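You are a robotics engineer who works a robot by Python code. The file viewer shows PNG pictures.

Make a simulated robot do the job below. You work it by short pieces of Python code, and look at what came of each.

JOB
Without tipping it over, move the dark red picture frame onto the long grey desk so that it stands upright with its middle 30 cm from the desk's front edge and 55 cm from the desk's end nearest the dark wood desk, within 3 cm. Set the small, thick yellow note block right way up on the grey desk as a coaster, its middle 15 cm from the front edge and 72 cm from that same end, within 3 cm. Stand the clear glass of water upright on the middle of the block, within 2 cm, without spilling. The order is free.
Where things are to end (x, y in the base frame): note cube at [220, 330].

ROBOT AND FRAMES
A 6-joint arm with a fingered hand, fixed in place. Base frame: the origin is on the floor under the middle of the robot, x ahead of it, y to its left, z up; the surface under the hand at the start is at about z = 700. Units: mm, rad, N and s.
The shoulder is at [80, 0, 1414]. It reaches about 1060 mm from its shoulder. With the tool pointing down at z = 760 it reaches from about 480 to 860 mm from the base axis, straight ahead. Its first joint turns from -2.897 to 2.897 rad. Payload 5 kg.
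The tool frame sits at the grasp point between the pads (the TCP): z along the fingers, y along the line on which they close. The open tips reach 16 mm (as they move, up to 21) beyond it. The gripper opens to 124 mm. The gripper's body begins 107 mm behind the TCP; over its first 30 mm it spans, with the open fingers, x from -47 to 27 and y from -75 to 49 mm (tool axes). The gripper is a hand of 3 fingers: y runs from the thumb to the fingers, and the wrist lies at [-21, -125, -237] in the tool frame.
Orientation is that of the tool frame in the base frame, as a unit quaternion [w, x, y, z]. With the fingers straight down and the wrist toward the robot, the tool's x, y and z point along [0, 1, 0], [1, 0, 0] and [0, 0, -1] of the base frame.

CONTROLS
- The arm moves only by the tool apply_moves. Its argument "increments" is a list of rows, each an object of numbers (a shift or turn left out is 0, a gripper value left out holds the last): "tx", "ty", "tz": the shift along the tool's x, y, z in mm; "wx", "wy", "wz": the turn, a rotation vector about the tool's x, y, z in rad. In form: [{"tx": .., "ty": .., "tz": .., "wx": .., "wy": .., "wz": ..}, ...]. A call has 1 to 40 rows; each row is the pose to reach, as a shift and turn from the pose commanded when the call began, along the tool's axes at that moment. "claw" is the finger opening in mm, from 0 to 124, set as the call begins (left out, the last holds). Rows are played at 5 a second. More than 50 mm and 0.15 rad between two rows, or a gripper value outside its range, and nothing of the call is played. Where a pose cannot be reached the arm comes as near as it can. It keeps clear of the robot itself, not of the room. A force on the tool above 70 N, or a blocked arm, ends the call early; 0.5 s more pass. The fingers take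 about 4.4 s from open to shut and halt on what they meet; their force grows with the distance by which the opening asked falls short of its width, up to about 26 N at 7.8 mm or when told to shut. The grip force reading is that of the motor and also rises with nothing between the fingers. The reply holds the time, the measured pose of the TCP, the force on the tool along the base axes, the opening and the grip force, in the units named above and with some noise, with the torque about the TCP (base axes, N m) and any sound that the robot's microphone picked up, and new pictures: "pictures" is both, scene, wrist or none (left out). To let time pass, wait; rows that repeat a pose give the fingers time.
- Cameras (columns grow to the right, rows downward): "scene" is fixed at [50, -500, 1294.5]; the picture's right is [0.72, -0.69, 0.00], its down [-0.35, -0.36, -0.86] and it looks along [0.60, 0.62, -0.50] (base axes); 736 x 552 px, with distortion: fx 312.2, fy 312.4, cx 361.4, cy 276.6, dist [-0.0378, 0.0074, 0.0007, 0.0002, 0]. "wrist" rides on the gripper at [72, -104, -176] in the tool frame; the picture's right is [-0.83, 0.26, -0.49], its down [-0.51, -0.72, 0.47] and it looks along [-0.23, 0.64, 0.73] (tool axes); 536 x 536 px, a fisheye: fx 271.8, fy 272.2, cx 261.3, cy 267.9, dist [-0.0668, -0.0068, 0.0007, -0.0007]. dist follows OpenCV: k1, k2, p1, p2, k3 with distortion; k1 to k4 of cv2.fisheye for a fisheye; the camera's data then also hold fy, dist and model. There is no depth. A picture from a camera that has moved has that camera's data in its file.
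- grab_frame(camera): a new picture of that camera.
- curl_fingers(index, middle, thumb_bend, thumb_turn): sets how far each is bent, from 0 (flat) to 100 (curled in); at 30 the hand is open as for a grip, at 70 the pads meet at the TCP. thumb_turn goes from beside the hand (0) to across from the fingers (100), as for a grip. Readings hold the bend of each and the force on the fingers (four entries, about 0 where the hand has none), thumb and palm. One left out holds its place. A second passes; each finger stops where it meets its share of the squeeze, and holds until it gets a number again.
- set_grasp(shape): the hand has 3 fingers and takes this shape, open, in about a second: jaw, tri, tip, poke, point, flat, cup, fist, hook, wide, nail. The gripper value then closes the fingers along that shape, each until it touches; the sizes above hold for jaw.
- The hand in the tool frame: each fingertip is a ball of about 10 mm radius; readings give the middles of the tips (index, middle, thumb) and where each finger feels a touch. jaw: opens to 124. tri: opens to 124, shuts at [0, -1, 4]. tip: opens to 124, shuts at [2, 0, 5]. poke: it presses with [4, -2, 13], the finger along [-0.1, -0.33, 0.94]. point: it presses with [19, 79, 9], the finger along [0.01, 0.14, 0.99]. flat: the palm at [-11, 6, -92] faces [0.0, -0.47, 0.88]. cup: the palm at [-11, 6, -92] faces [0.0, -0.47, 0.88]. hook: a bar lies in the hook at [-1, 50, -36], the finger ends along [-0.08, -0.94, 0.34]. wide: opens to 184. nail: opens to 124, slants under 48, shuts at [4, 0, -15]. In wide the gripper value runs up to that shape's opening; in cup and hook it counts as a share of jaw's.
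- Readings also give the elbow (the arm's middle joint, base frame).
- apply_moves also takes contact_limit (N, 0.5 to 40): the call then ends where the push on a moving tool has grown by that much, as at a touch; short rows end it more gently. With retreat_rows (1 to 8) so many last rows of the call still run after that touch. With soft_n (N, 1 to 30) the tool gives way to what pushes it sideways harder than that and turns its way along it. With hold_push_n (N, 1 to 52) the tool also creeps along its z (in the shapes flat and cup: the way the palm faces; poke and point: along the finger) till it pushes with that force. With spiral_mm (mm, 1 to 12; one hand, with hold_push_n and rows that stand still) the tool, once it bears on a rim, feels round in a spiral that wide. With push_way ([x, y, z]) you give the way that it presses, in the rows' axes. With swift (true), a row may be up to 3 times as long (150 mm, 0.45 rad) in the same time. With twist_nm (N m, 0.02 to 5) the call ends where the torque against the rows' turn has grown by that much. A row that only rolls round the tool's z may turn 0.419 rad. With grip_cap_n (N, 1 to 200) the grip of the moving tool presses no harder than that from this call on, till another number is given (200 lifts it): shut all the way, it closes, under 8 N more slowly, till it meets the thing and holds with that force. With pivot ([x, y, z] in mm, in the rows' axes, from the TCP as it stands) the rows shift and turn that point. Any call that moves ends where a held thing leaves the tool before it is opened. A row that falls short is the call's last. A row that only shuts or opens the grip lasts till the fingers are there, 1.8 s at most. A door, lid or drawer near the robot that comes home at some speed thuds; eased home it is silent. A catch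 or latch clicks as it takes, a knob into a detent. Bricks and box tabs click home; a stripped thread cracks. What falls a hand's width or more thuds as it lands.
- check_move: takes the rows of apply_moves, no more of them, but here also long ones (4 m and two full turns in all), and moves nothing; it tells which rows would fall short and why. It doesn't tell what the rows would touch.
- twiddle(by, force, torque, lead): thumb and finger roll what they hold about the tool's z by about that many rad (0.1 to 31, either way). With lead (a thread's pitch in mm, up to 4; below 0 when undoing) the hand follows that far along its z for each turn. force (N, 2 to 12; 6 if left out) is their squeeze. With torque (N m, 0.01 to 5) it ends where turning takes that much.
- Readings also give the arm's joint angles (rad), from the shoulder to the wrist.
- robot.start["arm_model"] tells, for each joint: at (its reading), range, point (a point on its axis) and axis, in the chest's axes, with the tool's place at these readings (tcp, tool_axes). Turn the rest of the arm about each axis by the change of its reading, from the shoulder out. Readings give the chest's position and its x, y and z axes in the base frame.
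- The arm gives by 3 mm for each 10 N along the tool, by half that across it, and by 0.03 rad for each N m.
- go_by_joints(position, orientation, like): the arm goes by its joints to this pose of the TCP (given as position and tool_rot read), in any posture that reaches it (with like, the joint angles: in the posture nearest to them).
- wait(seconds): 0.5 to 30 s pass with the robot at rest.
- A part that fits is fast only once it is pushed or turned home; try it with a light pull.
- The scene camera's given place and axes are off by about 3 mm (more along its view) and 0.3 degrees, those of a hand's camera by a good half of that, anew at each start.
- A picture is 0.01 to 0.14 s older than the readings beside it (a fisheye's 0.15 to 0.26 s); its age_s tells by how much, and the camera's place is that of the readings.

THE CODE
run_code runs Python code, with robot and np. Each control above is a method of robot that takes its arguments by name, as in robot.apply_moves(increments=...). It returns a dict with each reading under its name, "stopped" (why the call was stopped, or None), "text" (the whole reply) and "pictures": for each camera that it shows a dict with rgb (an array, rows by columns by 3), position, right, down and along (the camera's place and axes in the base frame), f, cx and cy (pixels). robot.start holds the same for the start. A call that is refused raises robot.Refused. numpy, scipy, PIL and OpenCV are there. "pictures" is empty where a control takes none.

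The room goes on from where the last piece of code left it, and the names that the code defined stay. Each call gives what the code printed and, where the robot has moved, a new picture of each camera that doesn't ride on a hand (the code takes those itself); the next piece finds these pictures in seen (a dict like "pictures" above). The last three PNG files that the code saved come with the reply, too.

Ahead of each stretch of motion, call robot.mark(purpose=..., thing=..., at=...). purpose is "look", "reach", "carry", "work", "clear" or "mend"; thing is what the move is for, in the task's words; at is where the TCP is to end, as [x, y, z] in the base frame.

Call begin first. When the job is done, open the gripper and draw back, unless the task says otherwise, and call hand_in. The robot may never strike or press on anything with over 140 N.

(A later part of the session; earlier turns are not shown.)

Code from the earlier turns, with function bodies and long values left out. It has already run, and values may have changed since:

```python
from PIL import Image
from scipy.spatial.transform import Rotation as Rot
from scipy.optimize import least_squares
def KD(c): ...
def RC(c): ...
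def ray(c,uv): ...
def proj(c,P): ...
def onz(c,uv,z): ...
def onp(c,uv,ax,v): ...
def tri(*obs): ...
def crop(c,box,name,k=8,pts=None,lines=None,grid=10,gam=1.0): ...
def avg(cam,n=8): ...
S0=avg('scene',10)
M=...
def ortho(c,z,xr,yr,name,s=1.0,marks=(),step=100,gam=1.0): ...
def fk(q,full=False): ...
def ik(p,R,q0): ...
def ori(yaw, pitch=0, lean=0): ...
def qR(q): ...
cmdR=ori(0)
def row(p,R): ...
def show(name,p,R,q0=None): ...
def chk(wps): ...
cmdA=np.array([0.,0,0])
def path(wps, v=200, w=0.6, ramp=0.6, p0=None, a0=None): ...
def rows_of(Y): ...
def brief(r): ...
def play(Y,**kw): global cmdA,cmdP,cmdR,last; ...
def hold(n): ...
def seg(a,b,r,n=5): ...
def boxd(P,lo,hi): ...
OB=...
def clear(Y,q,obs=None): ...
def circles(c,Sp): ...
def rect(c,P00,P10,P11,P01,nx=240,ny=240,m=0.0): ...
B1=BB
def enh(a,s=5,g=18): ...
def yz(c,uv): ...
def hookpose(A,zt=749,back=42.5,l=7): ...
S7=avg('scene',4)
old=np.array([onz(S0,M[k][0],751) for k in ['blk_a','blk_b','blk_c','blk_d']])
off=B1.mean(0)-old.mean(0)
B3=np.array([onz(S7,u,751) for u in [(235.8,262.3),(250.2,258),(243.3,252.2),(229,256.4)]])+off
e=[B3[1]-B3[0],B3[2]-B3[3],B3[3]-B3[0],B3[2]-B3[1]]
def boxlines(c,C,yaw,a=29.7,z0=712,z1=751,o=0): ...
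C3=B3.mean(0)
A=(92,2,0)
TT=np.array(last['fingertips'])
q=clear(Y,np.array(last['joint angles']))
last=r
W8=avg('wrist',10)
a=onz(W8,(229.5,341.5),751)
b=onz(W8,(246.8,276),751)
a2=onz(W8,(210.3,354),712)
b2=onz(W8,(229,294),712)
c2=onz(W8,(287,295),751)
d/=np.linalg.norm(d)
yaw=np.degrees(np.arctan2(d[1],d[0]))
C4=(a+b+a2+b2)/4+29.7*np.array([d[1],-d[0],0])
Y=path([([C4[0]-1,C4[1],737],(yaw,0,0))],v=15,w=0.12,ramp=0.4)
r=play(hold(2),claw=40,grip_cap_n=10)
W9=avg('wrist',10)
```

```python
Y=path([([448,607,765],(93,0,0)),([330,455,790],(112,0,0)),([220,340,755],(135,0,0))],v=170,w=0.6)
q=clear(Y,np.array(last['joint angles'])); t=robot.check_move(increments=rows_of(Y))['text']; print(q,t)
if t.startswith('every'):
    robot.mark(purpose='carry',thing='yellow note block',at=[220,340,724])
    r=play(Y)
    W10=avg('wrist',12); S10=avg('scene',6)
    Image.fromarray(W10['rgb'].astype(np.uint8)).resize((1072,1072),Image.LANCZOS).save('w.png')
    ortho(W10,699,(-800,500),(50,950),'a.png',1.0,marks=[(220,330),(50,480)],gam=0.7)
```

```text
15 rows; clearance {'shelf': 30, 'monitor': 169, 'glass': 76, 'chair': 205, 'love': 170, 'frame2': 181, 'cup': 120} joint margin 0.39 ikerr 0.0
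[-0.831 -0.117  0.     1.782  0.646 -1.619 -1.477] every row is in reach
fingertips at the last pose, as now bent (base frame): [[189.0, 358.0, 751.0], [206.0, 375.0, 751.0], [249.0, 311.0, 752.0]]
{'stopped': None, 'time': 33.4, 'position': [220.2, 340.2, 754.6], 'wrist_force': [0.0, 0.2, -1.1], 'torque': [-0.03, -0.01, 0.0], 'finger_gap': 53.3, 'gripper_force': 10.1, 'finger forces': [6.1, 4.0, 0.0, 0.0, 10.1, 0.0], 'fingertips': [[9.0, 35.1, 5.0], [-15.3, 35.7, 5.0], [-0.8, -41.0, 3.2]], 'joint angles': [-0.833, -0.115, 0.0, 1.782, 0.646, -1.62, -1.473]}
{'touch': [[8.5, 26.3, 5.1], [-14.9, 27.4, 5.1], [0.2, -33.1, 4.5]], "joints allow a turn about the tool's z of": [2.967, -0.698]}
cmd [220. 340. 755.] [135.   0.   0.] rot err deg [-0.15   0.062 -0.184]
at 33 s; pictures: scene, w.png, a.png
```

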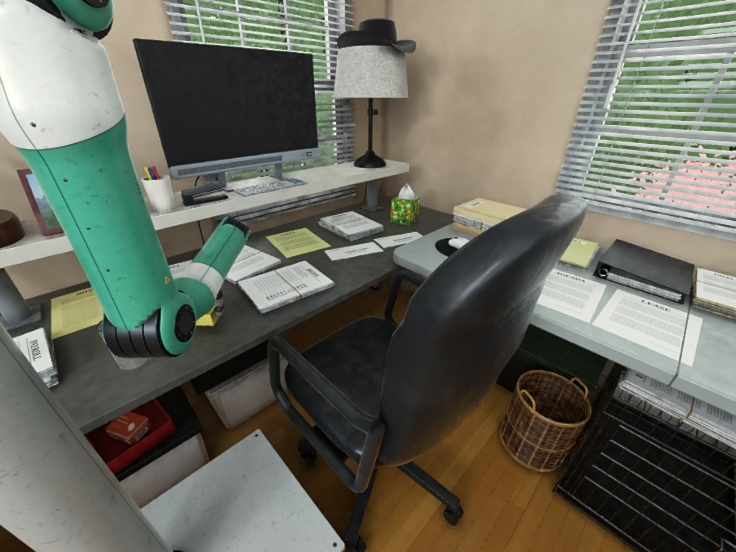

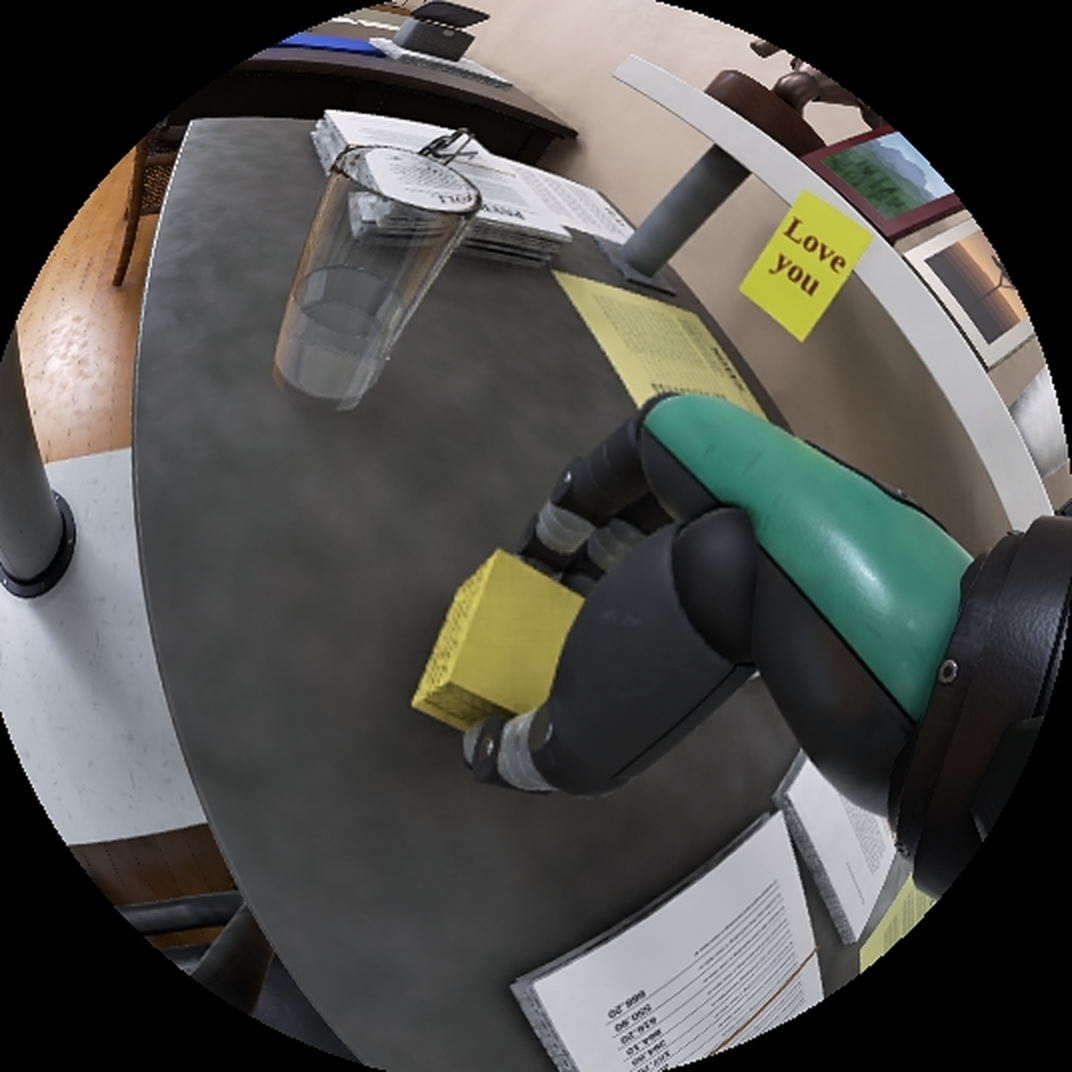

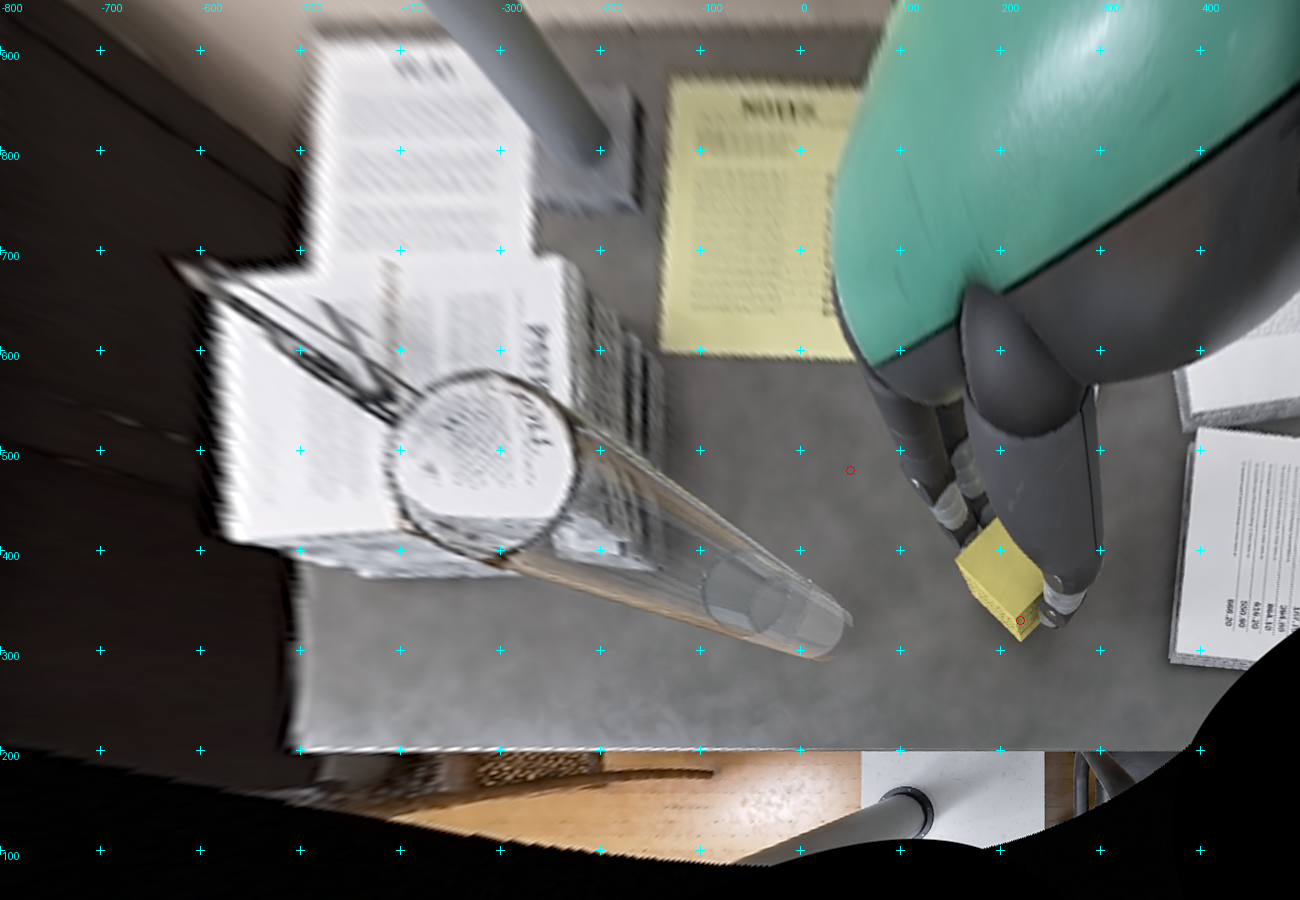

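```python
Y=np.array([np.r_[218,341,z,cmdA] for z in (750,745,740,735,731,728,726,724.5,723,722,721,720)])
r=play(Y,contact_limit=3)
W11=avg('wrist',6)
crop(W11,(170,250,320,400),'a.png',6,lines=boxlines(W11,[220,340],135,z0=700,z1=739.5))
```

```text
STOPPED time: 36.1
position: [219.1, 340.9, 724.7]
tool_rot: [-0.001, -0.381, 0.924, 0.0]
wrist_force: [-0.6, -0.7, 0.6]
torque: [0.0, 0.02, 0.03]
finger_gap: 53.7
gripper_force: 10.2
shape: jaw
bend: [54.0, 54.0, 53.0, 100.0]
finger forces: [6.2, 3.7, 0.0, 0.0, 10.1, 0.0]
fingertips: [[9.0, 35.1, 5.0], [-15.3, 35.7, 5.0], [1.2, -40.6, 3.1]]
touch: [[8.8, 27.3, 4.7], [-14.6, 26.9, 5.1], [0.8, -32.9, 3.0]]
joint angles: [-0.834, -0.113, 0.0, 1.698, 0.646, -1.552, -1.52]
elbow: [76.2, -6.1, 1000.4]
joints allow a turn about the tool's z of: [3.142, -1.047]
chest position: [-1.0, 0.5, 1412.8]
chest axes: [[1.0, 0.0, 0.0], [0.0, 1.0, 0.0], [0.0, 0.0, 1.0]]
stopped in row 11: the force on the tool changed by as much as was asked; the commanded pose now lies on the row's line, as far along as the tool got
{'stopped': "stopped in row 11: the force on the tool changed by as much as was asked; the commanded pose now lies on the row's line, as far along as the tool got", 'time': 36.1, 'position': [219.1, 340.9, 724.7], 'wrist_force': [-0.6, -0.7, 0.6], 'torque': [0.0, 0.02, 0.03], 'finger_gap': 53.7, 'gripper_force': 10.2, 'finger forces': [6.2, 3.7, 0.0, 0.0, 10.1, 0.0], 'fingertips': [[9.0, 35.1, 5.0], [-15.3, 35.7, 5.0], [1.2, -40.6, 3.1]], 'joint angles': [-0.834, -0.113, 0.0, 1.698, 0.646, -1.552, -1.52]}
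{'touch': [[8.8, 27.3, 4.7], [-14.6, 26.9, 5.1], [0.8, -32.9, 3.0]], "joints allow a turn about the tool's z of": [3.142, -1.047], 'stopped in row 11': "the force on the tool changed by as much as was asked; the commanded pose now lies on the row's line, as far along as the tool got"}
cmd [219.1 340.9 724.7] [135.   0.   0.] rot err deg [-0.044  0.106 -0.184]
at 36 s; pictures: scene, a.png
```

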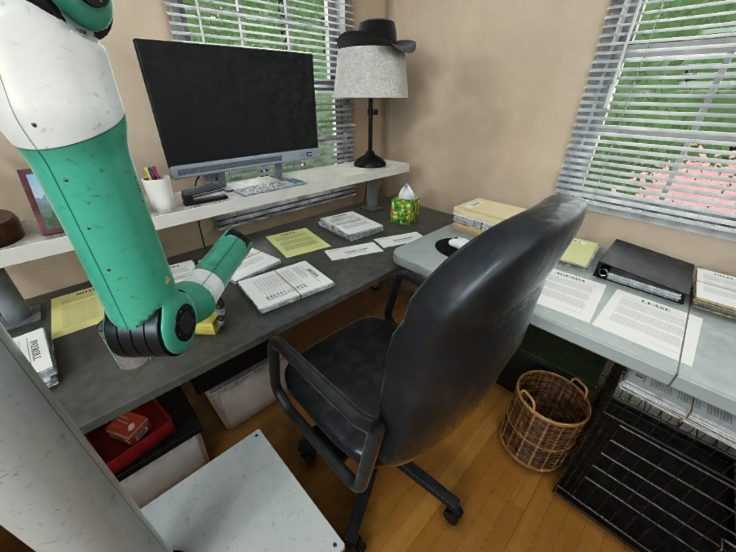

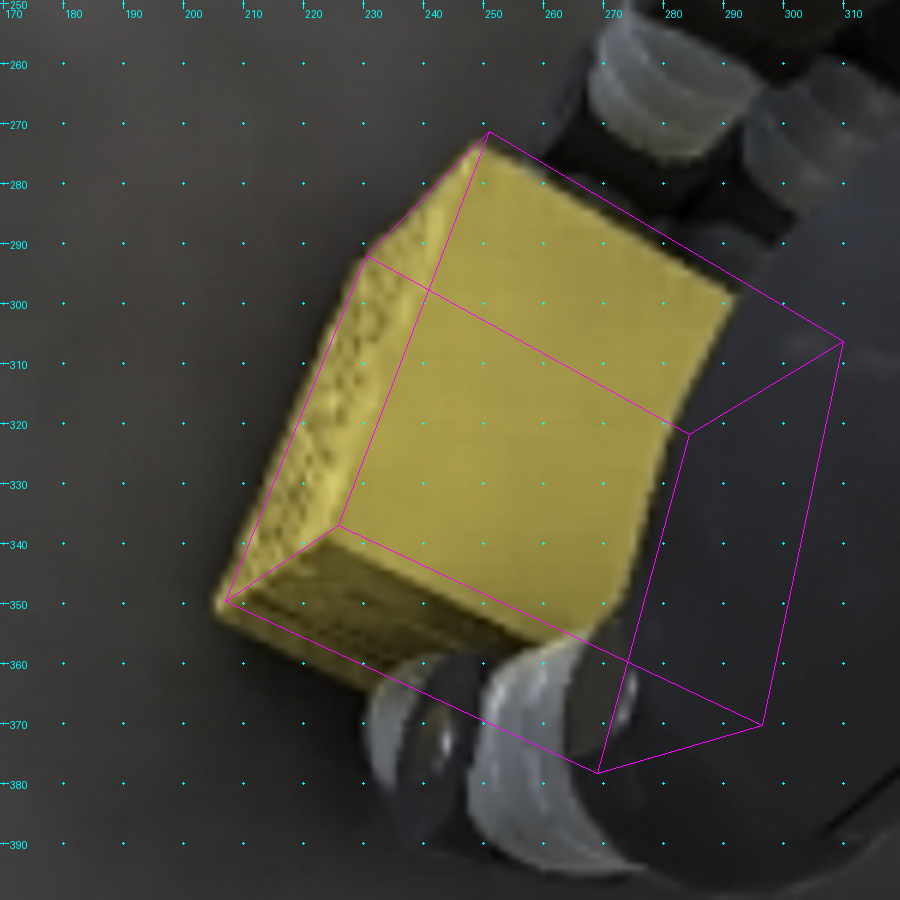

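```python
cmdP=np.array([218.,341,724.8])
W11=avg('wrist',14)
crop(W10,(125,60,255,215),'a.png',7,gam=0.8)
crop(W11,(125,20,270,200),'b.png',6,gam=0.8)
crop(W10,(340,10,536,200),'c.png',6,gam=0.7)
```

```text
at 36 s; pictures: a.png, b.png, c.png
```

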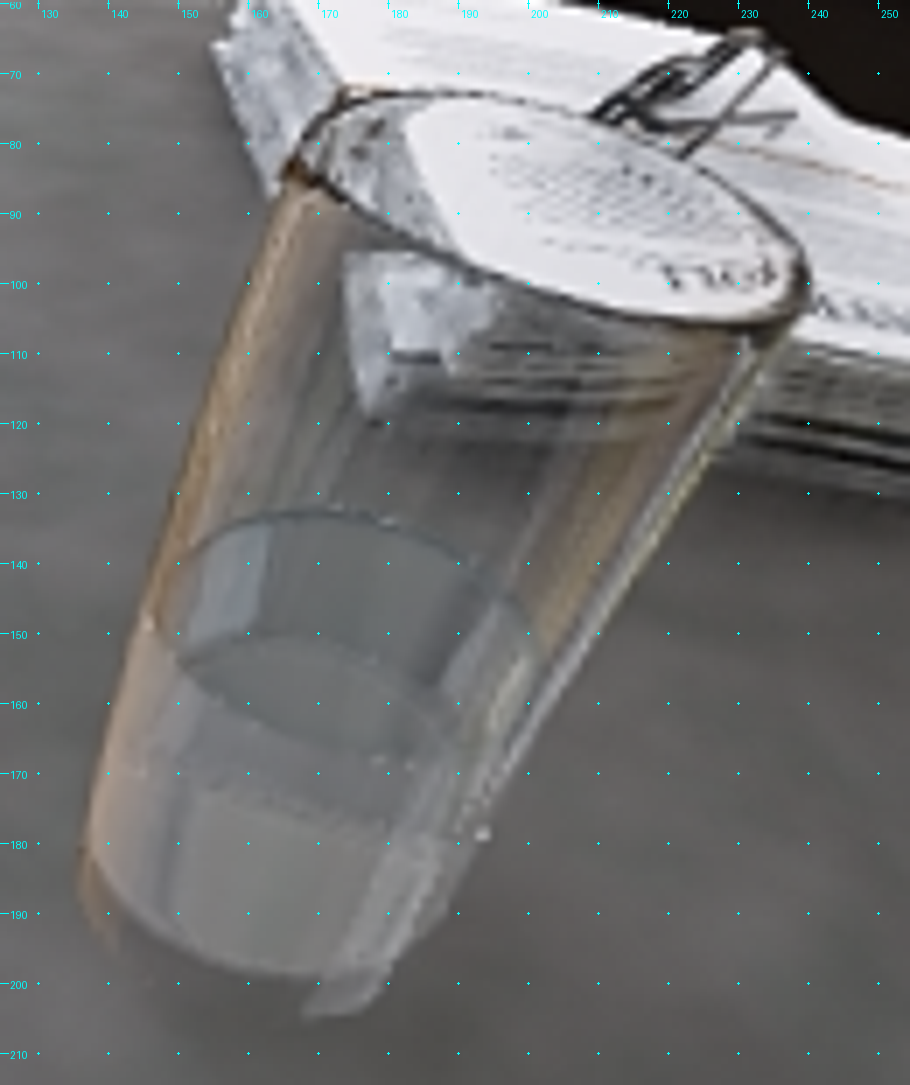

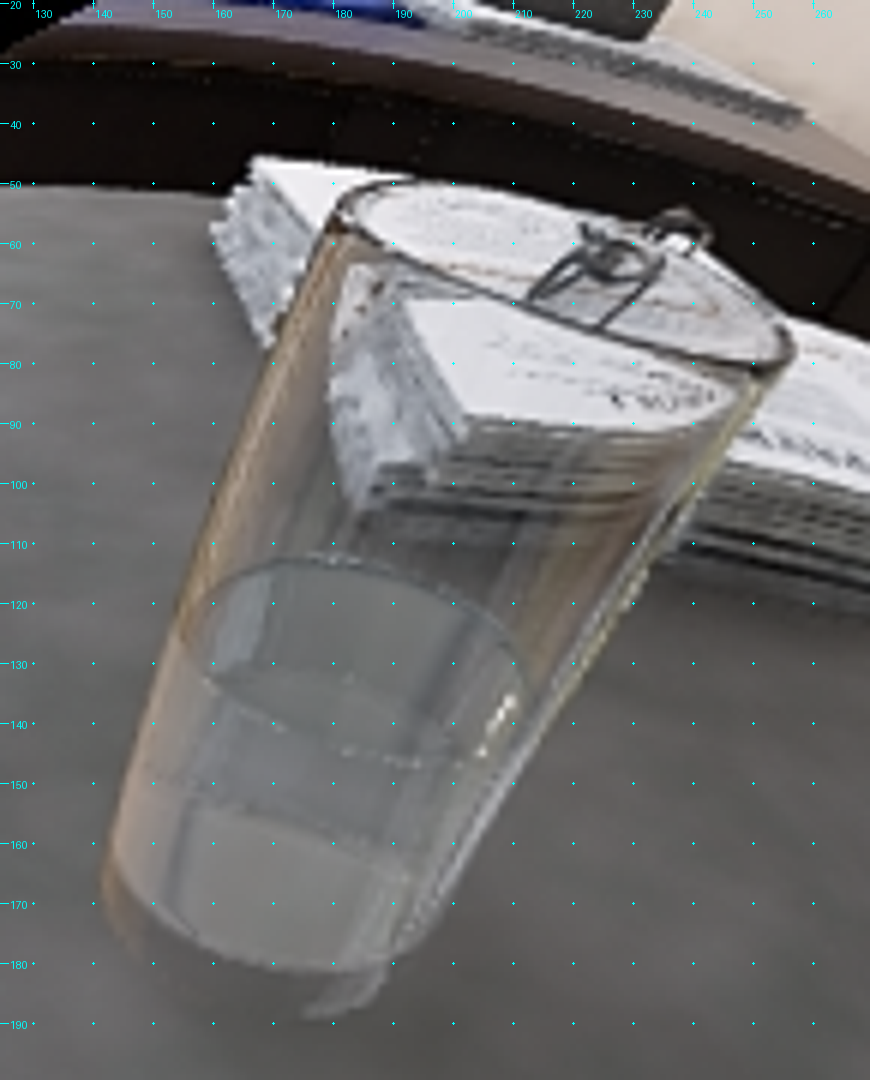

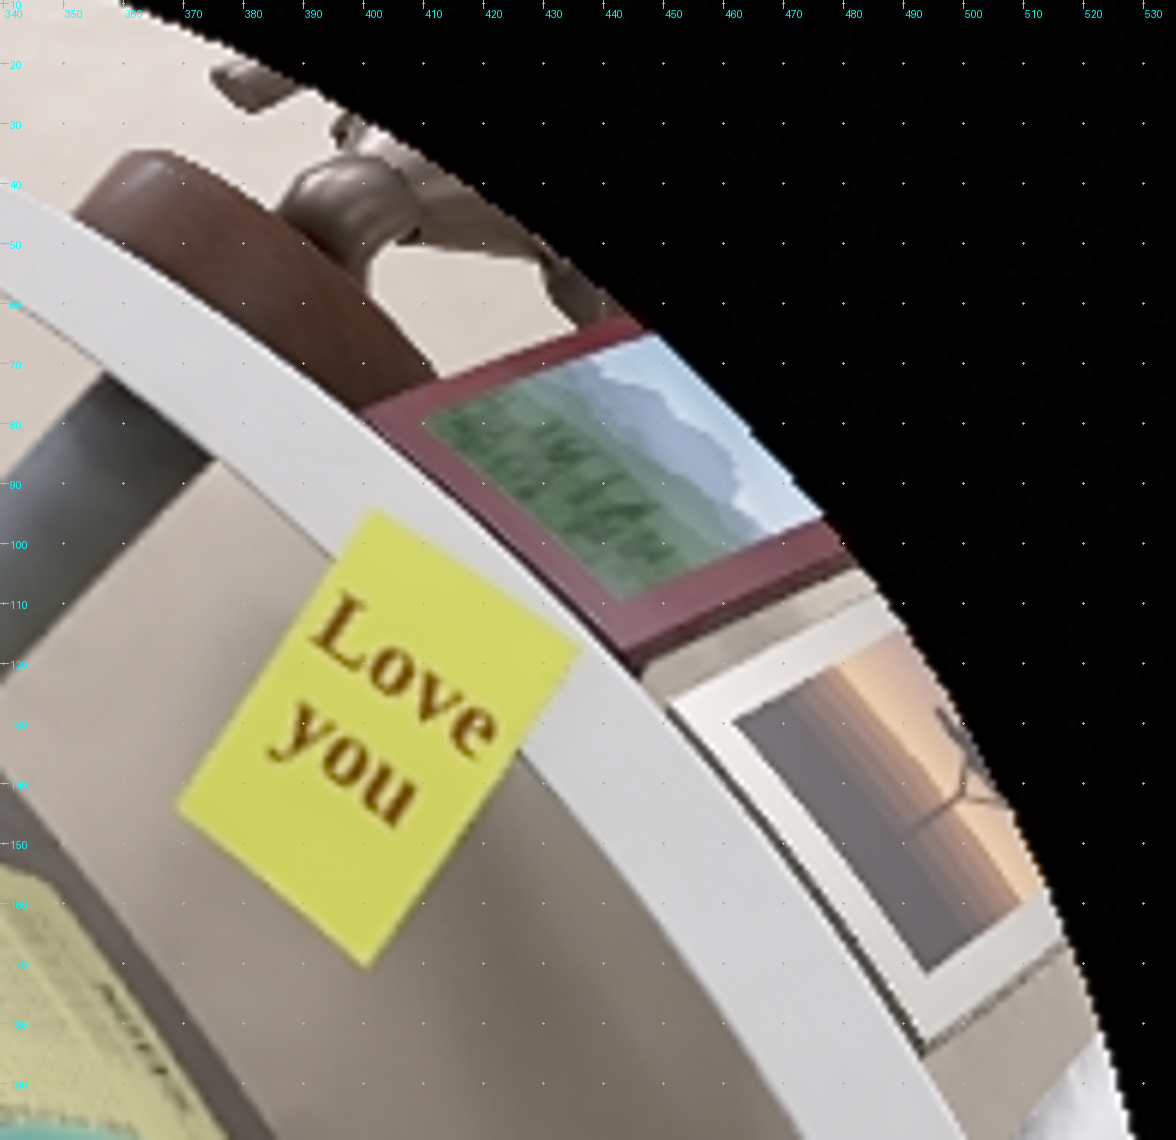

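```python
rim=[(S0,[(97,326),(100,330.3),(110,330),(120,326.3),(130,320),(132.3,316),(130,312.8),(120,312.3),(110,315.3),(100,321.8)]),
(W10,[(166.3,82.5),(172,74.5),(180,72.7),(190,73),(200,74.3),(220,81.5),(230,87.5),(239.3,98),(236,104),(228,106),(210,103.3),(190,96.5),(175,88.5)]),
(W11,[(180.8,56),(185,51),(192,49.3),(190,61),(210,69.8),(230,76.7),(248,80.7),(256,77.5),(252,70.5)])]
def circ(x,y,z,r,n=360):
    t=np.linspace(0,2*np.pi,n); return np.c_[x+r*np.cos(t),y+r*np.sin(t),np.full(n,z)]
def rimres(v,rim):
    out=[]
    for c,us in rim:
        U=proj(c,circ(*v,1500))
        for u in us: out.append(np.min(np.linalg.norm(U-u,axis=1)))
    return out
s=least_squares(rimres,[24,332,835,37],args=(rim,),diff_step=1e-3); G=s.x; print(G,np.round(s.fun,1))
crop(W10,(125,60,255,215),'a.png',7,gam=0.8,lines=[proj(W10,circ(*G)),proj(W10,circ(G[0],G[1],700,33)),proj(W10,circ(G[0],G[1],760,32))])
crop(S0,(80,295,180,385),'b.png',10,lines=[proj(S0,circ(*G)),proj(S0,circ(G[0],G[1],700,33))])
print('frame pic corners',tri((S0,(47,229)),(W10,(409.7,78.7))),tri((S0,(88.5,221.5)),(W10,(443.7,110))))
print('love',tri((S0,(69.5,242.3)),(W10,(401.5,93.7))),tri((S0,(97.3,275.8)),(W10,(400.5,171))),tri((S0,(123,263.3)),(W10,(400.5,171))),tri((S0,(97.3,275.8)),(W10,(368.5,143.3))),tri((S0,(97.8,230.3)),(W10,(436.3,117.7))))
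```

```text
[ 25.924 319.7   840.361  35.846] [0.5 0.2 0.  0.5 0.  0.4 0.1 0.2 0.4 0.7 1.2 0.1 0.  0.2 0.1 0.1 0.2 0.  0.1 0.4 0.2 0.9 1.2 0.6 0.6 0.5 0.9 0.6 0.  0.6 0.1 0.7]
frame pic corners (array([-29.892, 658.762, 992.073]), [0.36931493883549155, 0.4917816317003679]) (array([ 62.362, 650.042, 990.78 ]), [0.6570776385581373, 0.9989510416247602])
love (array([  2.338, 623.127, 951.972]), [0.8910216030006681, 1.3367198605413595]) (array([ 36.366, 754.797, 803.784]), [6.6310987234906955, 9.625316219926972]) (array([ 99.439, 619.385, 851.733]), [0.755568973358746, 1.3690559667725763]) (array([ 27.462, 615.867, 838.013]), [0.5801433400816117, 0.9662712088202764]) (array([ 73.431, 626.616, 966.268]), [0.9453289890756994, 1.5360630629056806])
at 36 s; pictures: a.png, b.png
```

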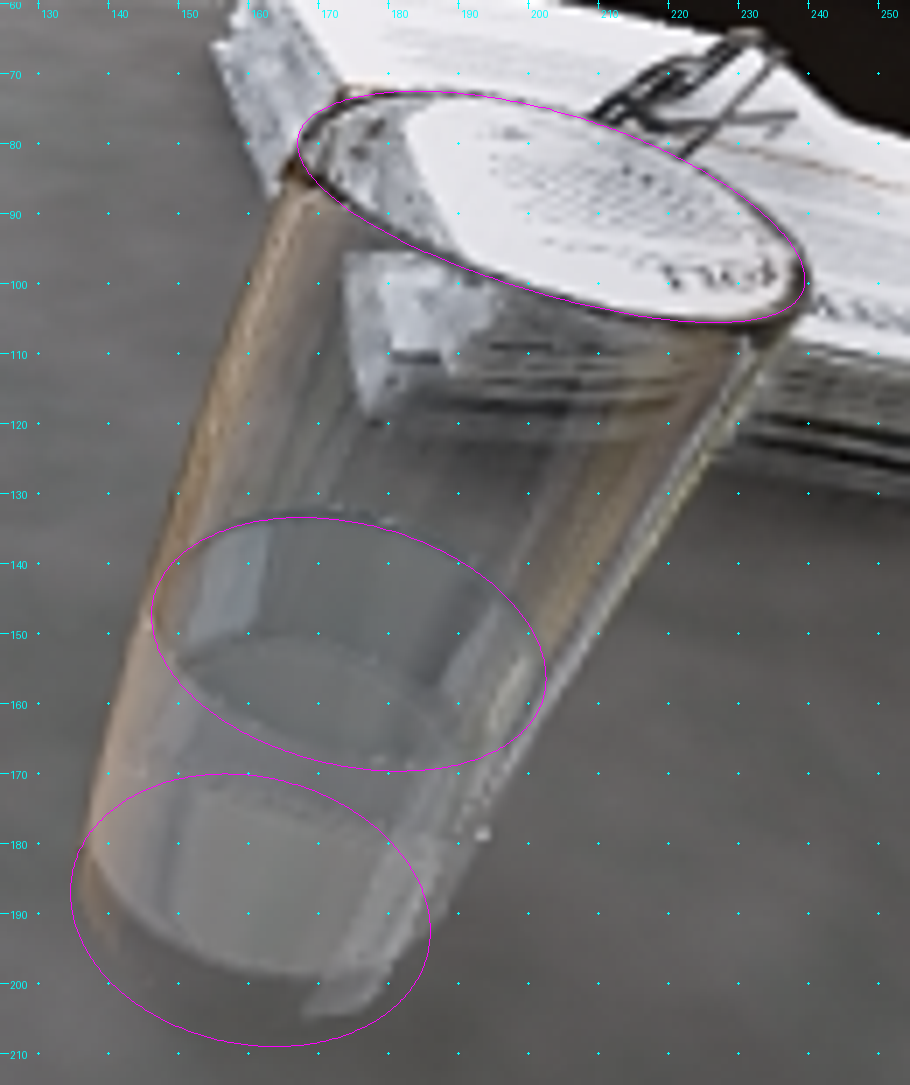

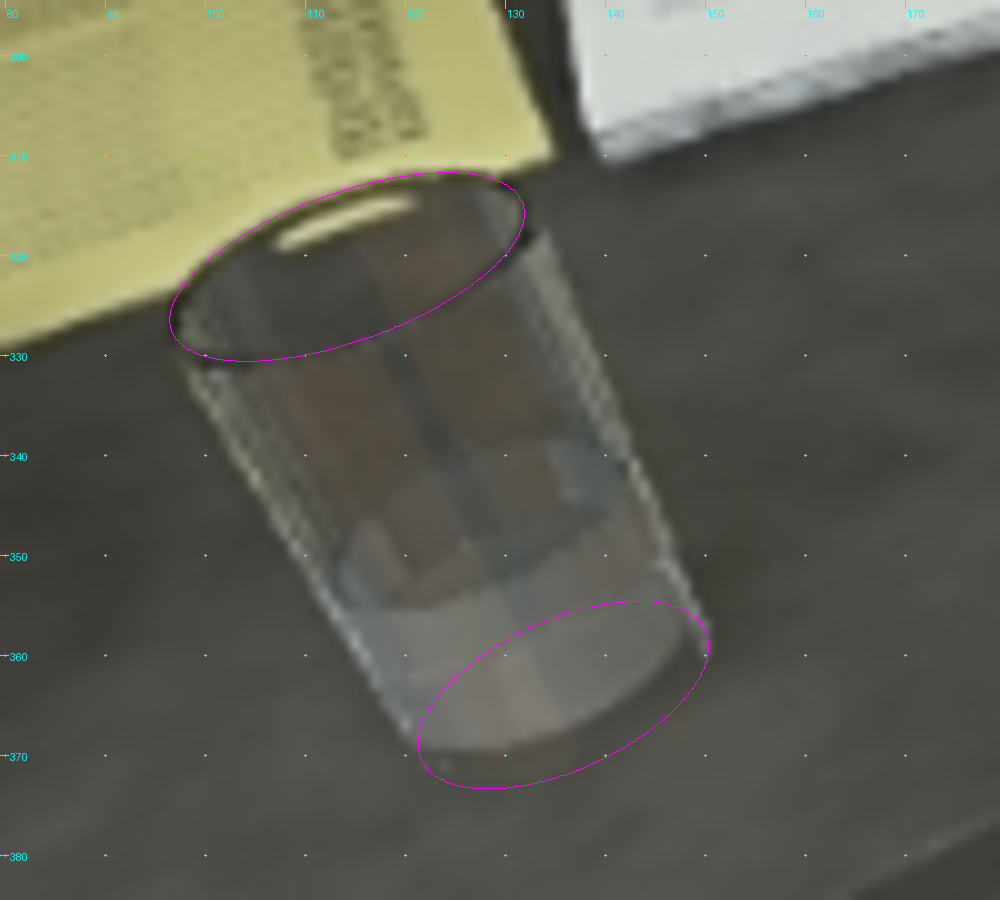

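```python
OB['glass']=([-12,282,700],[64,358,841])
Y=path([([216,341,775],(134,0,0)),([150,335,868],(126,0,0)),([26,320,875],(118,0,0))],v=150)
q=clear(Y,np.array(last['joint angles'])); print(q)
rest=[([26,320,817],118),([26,320,880],118),([120,335,885],112),([221,338,880],105),([221,338,856],105)]
print(robot.check_move(increments=rows_of(Y)+[row(p,ori(a)) for p,a in rest])['text'])
for p,a in rest: q=show('',p,ori(a),q)
```

```text
13 rows; clearance {'shelf': 212, 'monitor': 349, 'glass': 24, 'chair': 201, 'love': 174, 'frame2': 261, 'cup': 277} joint margin 0.21 ikerr 0.0
[-1.464 -0.431  0.     2.361  0.351 -1.384 -0.564]
every row is in reach
fingertips at the last pose, as now bent (base frame): [[203.0, 369.0, 851.0], [227.0, 375.0, 851.0], [231.0, 298.0, 853.0]]
 q [-1.464 -0.457  0.     2.218  0.367 -1.225 -0.625] err 0.0 elb [  64. -147. 1024.] wr [ 103.  220. 1054.] cam [ 11. 194. 993.]
 q [-1.464 -0.427  0.     2.372  0.35  -1.398 -0.558] err 0.0 elb [  66. -135. 1020.] wr [ 103.  220. 1117.] cam [  11.  194. 1056.]
 q [-1.132 -0.341  0.     2.329  0.457 -1.52  -0.735] err 0.0 elb [  37.  -92. 1009.] wr [ 187.  227. 1122.] cam [  92.  212. 1061.]
 q [-0.855 -0.229  0.     2.228  0.523 -1.596 -0.855] err 0.0 elb [  43.  -42. 1001.] wr [ 274.  223. 1117.] cam [ 178.  219. 1056.]
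 q [-0.855 -0.247  0.     2.175  0.523 -1.535 -0.891] err 0.0 elb [  39.  -48. 1002.] wr [ 274.  223. 1093.] cam [ 178.  219. 1032.]
at 36 s; pictures: scene
```

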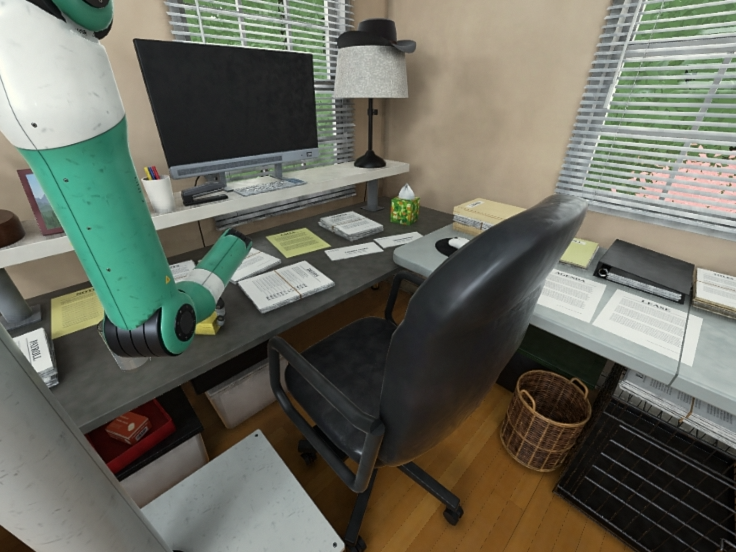

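```python
robot.mark(purpose='clear',thing='yellow note block',at=[218,341,725])
r=play(hold(1),claw=78)
if r['finger_gap']>68:
    robot.mark(purpose='reach',thing='clear glass of water',at=[26,320,817])
    r=play(Y,claw=118)
W12=avg('wrist',12); S12=avg('scene',6)
Image.fromarray(W12['rgb'].astype(np.uint8)).resize((1072,1072),Image.LANCZOS).save('w.png')
c=proj(W12,[G[0],G[1],800])[0].astype(int)
crop(W12,(c[0]-70,c[1]-70,c[0]+70,c[1]+70),'a.png',7,gam=0.8,lines=[proj(W12,circ(*G)),proj(W12,circ(G[0],G[1],700,33))])
```

```text
{'stopped': None, 'time': 37.4, 'position': [219.0, 340.9, 724.4], 'wrist_force': [-0.1, -0.1, 0.1], 'torque': [-0.02, -0.01, 0.0], 'finger_gap': 76.6, 'gripper_force': 0.0, 'finger forces': [0.0, 0.0, 0.0, 0.1, 0.1, 0.1], 'fingertips': [[9.0, 49.7, 5.2], [-14.7, 48.8, 5.8], [0.0, -51.0, 3.9]], 'joint angles': [-0.834, -0.113, 0.0, 1.698, 0.646, -1.552, -1.52]}
{'mean force': [-0.12, 0.11, 0.45], "joints allow a turn about the tool's z of": [3.142, -1.047]}
cmd [218.  341.  724.8] [135.   0.   0.] rot err deg [-0.194  0.168 -0.184]
{'stopped': None, 'time': 40.3, 'position': [26.5, 318.6, 875.9], 'wrist_force': [0.6, -1.1, 0.1], 'torque': [0.02, -0.01, -0.03], 'finger_gap': 114.6, 'gripper_force': 0.0, 'finger forces': [0.0, 0.0, 0.1, 0.0, 0.1, 0.1], 'fingertips': [[8.9, 67.7, 4.6], [-15.7, 69.3, 5.5], [0.1, -69.2, 2.8]], 'joint angles': [-1.47, -0.433, 0.0, 2.363, 0.34, -1.382, -0.559]}
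{"joints allow a turn about the tool's z of": [1.571, -1.047]}
cmd [ 26. 320. 875.] [118.   0.   0.] rot err deg [-0.    -0.473  0.017]
at 40 s; pictures: scene, w.png, a.png
```

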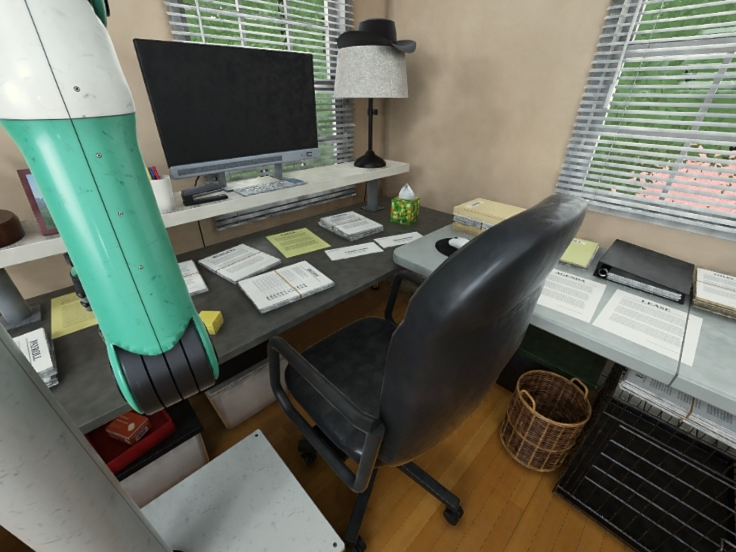

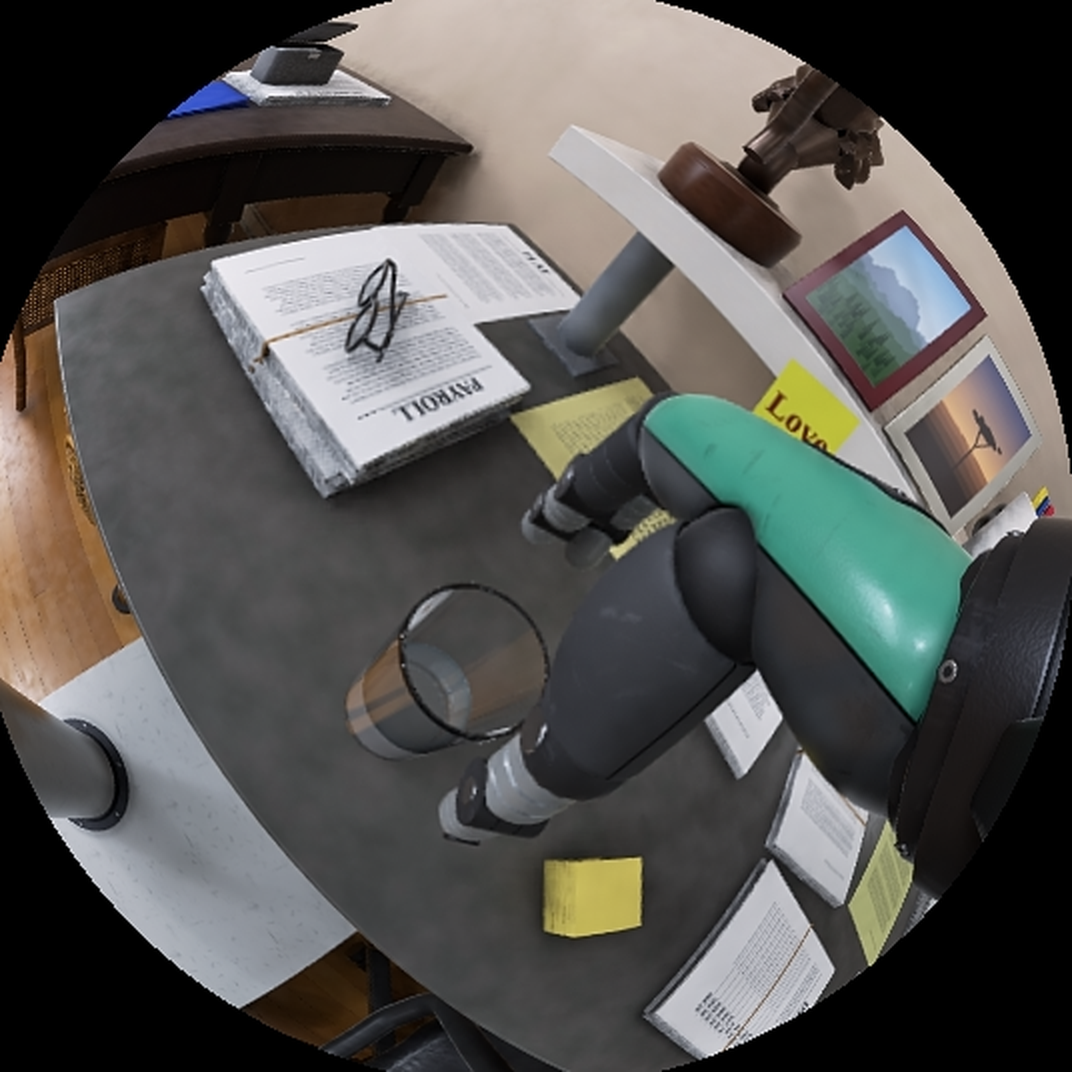

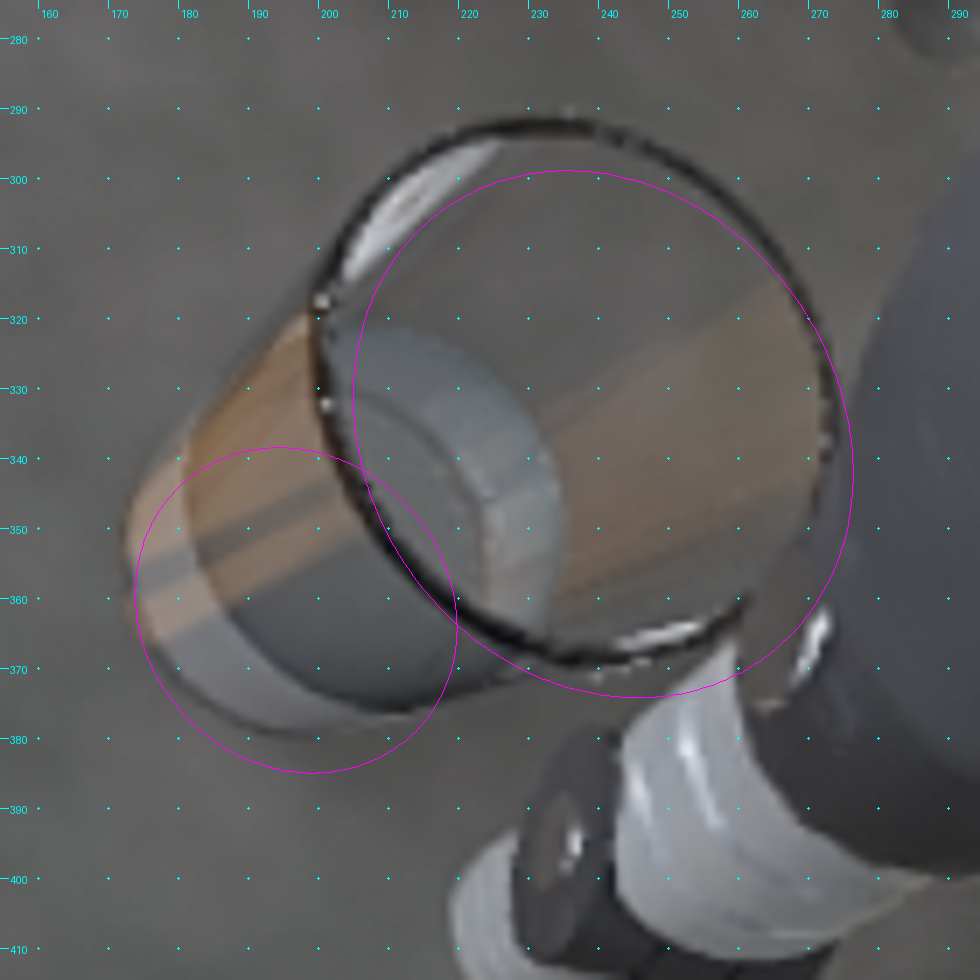

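```python
r12=(W12,[(199.8,322),(203,310),(210,300),(220,294),(232,292.5),(245,295),(258,303.5),(268,318),(272.7,335),(260,361.5),(250,367),(238,368.3),(222,363.5),(210,352.5),(202,338)])
s=least_squares(rimres,G,args=(rim[1:]+[r12],),diff_step=1e-3); G2=s.x; print(G2,np.round(s.fun,1))
s=least_squares(lambda v:rimres([v[0],v[1],840.5,v[2]],[r12]),[20,322,36],diff_step=1e-3); print(s.x)
print(W12['position'],np.array(last['position'])+qR(last['tool_rot'])@[72,-104,-176],cmdP+cmdR@[72,-104,-176])
print('desk corner',onz(W12,(27,150.5),700),onz(W12,(60,136.5),700),onz(W12,(100,124.5),700),onz(W12,(230,111),700),tri((W12,(27,150.5)),(W10,(95,60))))
crop(W12,(255,410,335,480),'a.png',10,lines=boxlines(W12,[221.5,338],135,z0=700,z1=739.5))
crop(W12,(320,20,536,280),'b.png',5,gam=0.8)
T=np.array(last['fingertips'])@qR(last['tool_rot']).T+last['position']
crop(W12,(200,230,330,440),'c.png',5,gam=0.7,lines=circles(W12,np.c_[T,[10]*3]))
```

```text
[ 19.184 322.029 838.086  36.903] [0.8 0.7 0.5 0.6 0.2 0.3 0.3 0.5 0.8 1.1 0.3 0.6 1.1 0.5 0.6 0.8 1.7 1.2 0.5 0.5 1.2 1.4 0.5 0.2 0.2 0.1 0.5 0.3 0.4 1.  0.5 1.2 0.4 0.2 0.9 0.4 0.5]
[ 18.736 319.841  36.239]
[   9.7  194.  1050.9] [  10.339  192.968 1051.773] [  11.253  194.371 1051.   ]
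desk corner [-498.011  199.954  700.   ] [-501.578  288.403  700.   ] [-503.698  393.619  700.   ] [-501.083  817.43   700.   ] (array([-500.9  ,  199.629,  697.957]), [0.14927605710172898, 0.1227532832130421])
at 40 s; pictures: a.png, b.png, c.png
```

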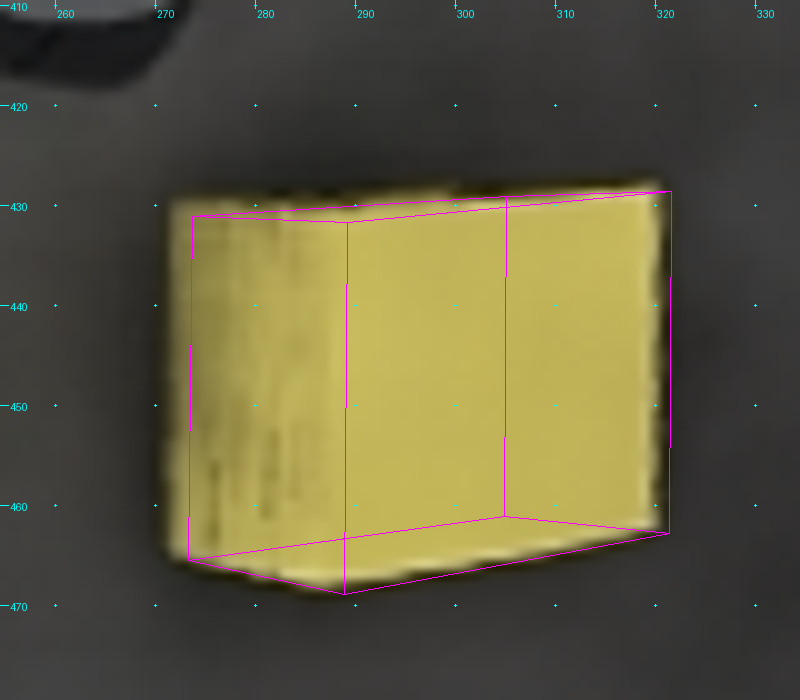

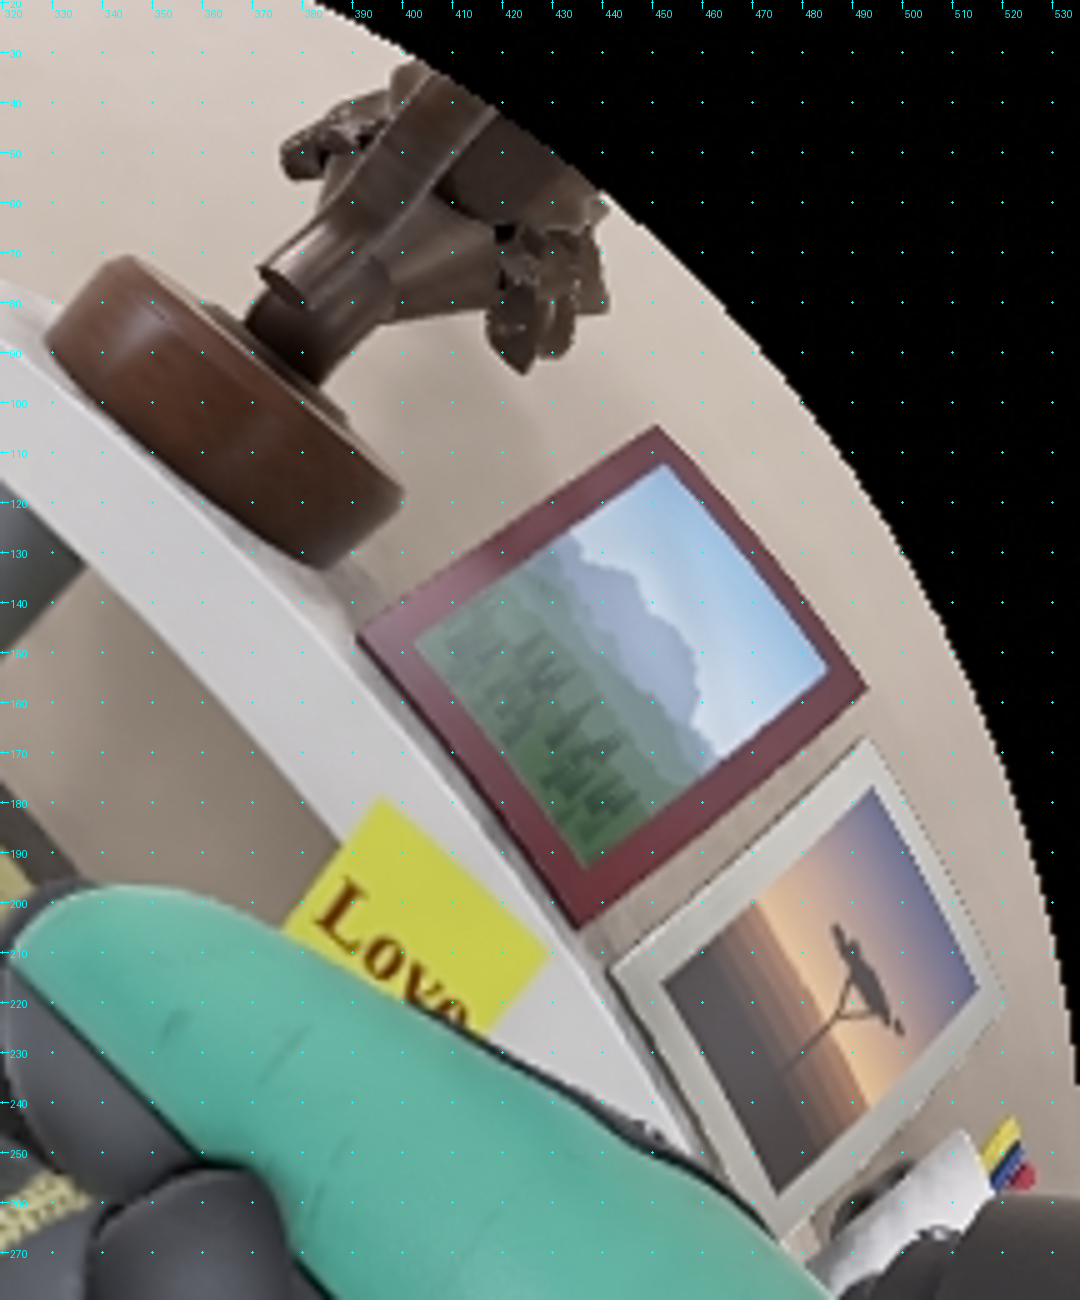

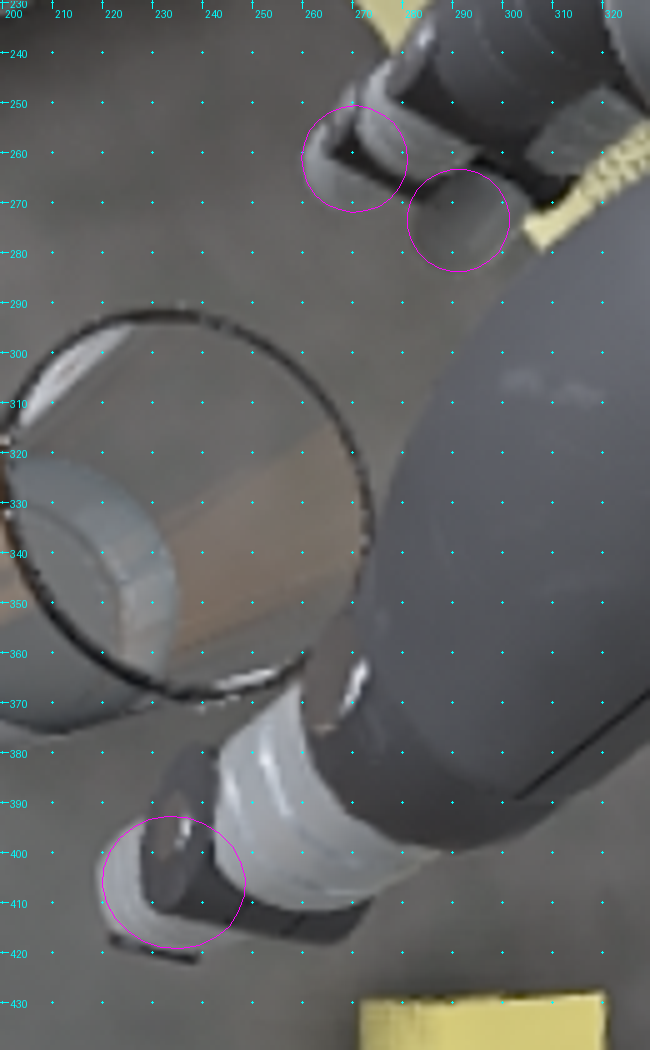

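```python
Y=path([([19,321.3,850],cmdA),([18,321.5,817],cmdA)],v=65,ramp=0.5)
r=play(Y,claw=98)
W13=avg('wrist',8)
G2=np.array([20,321.5,838.5,36.9])
crop(W13,(170,235,340,420),'a.png',6,gam=0.8,lines=[proj(W13,circ(*G2)),proj(W13,circ(G2[0],G2[1],700,33))])
```

```text
{'stopped': None, 'time': 42.2, 'position': [19.5, 320.3, 815.7], 'wrist_force': [-0.4, -0.6, 0.7], 'torque': [-0.01, -0.02, 0.01], 'finger_gap': 99.6, 'gripper_force': 0.0, 'finger forces': [0.0, 0.0, 0.0, 0.0, 0.1, 0.0], 'fingertips': [[9.3, 58.6, 5.5], [-14.9, 58.8, 5.0], [0.7, -60.0, 3.3]], 'joint angles': [-1.503, -0.457, 0.0, 2.22, 0.342, -1.213, -0.588]}
{"joints allow a turn about the tool's z of": [1.745, -1.222]}
cmd [ 18.  321.5 817. ] [118.   0.   0.] rot err deg [-0.028 -0.361  0.017]
at 42 s; pictures: scene, a.png
```

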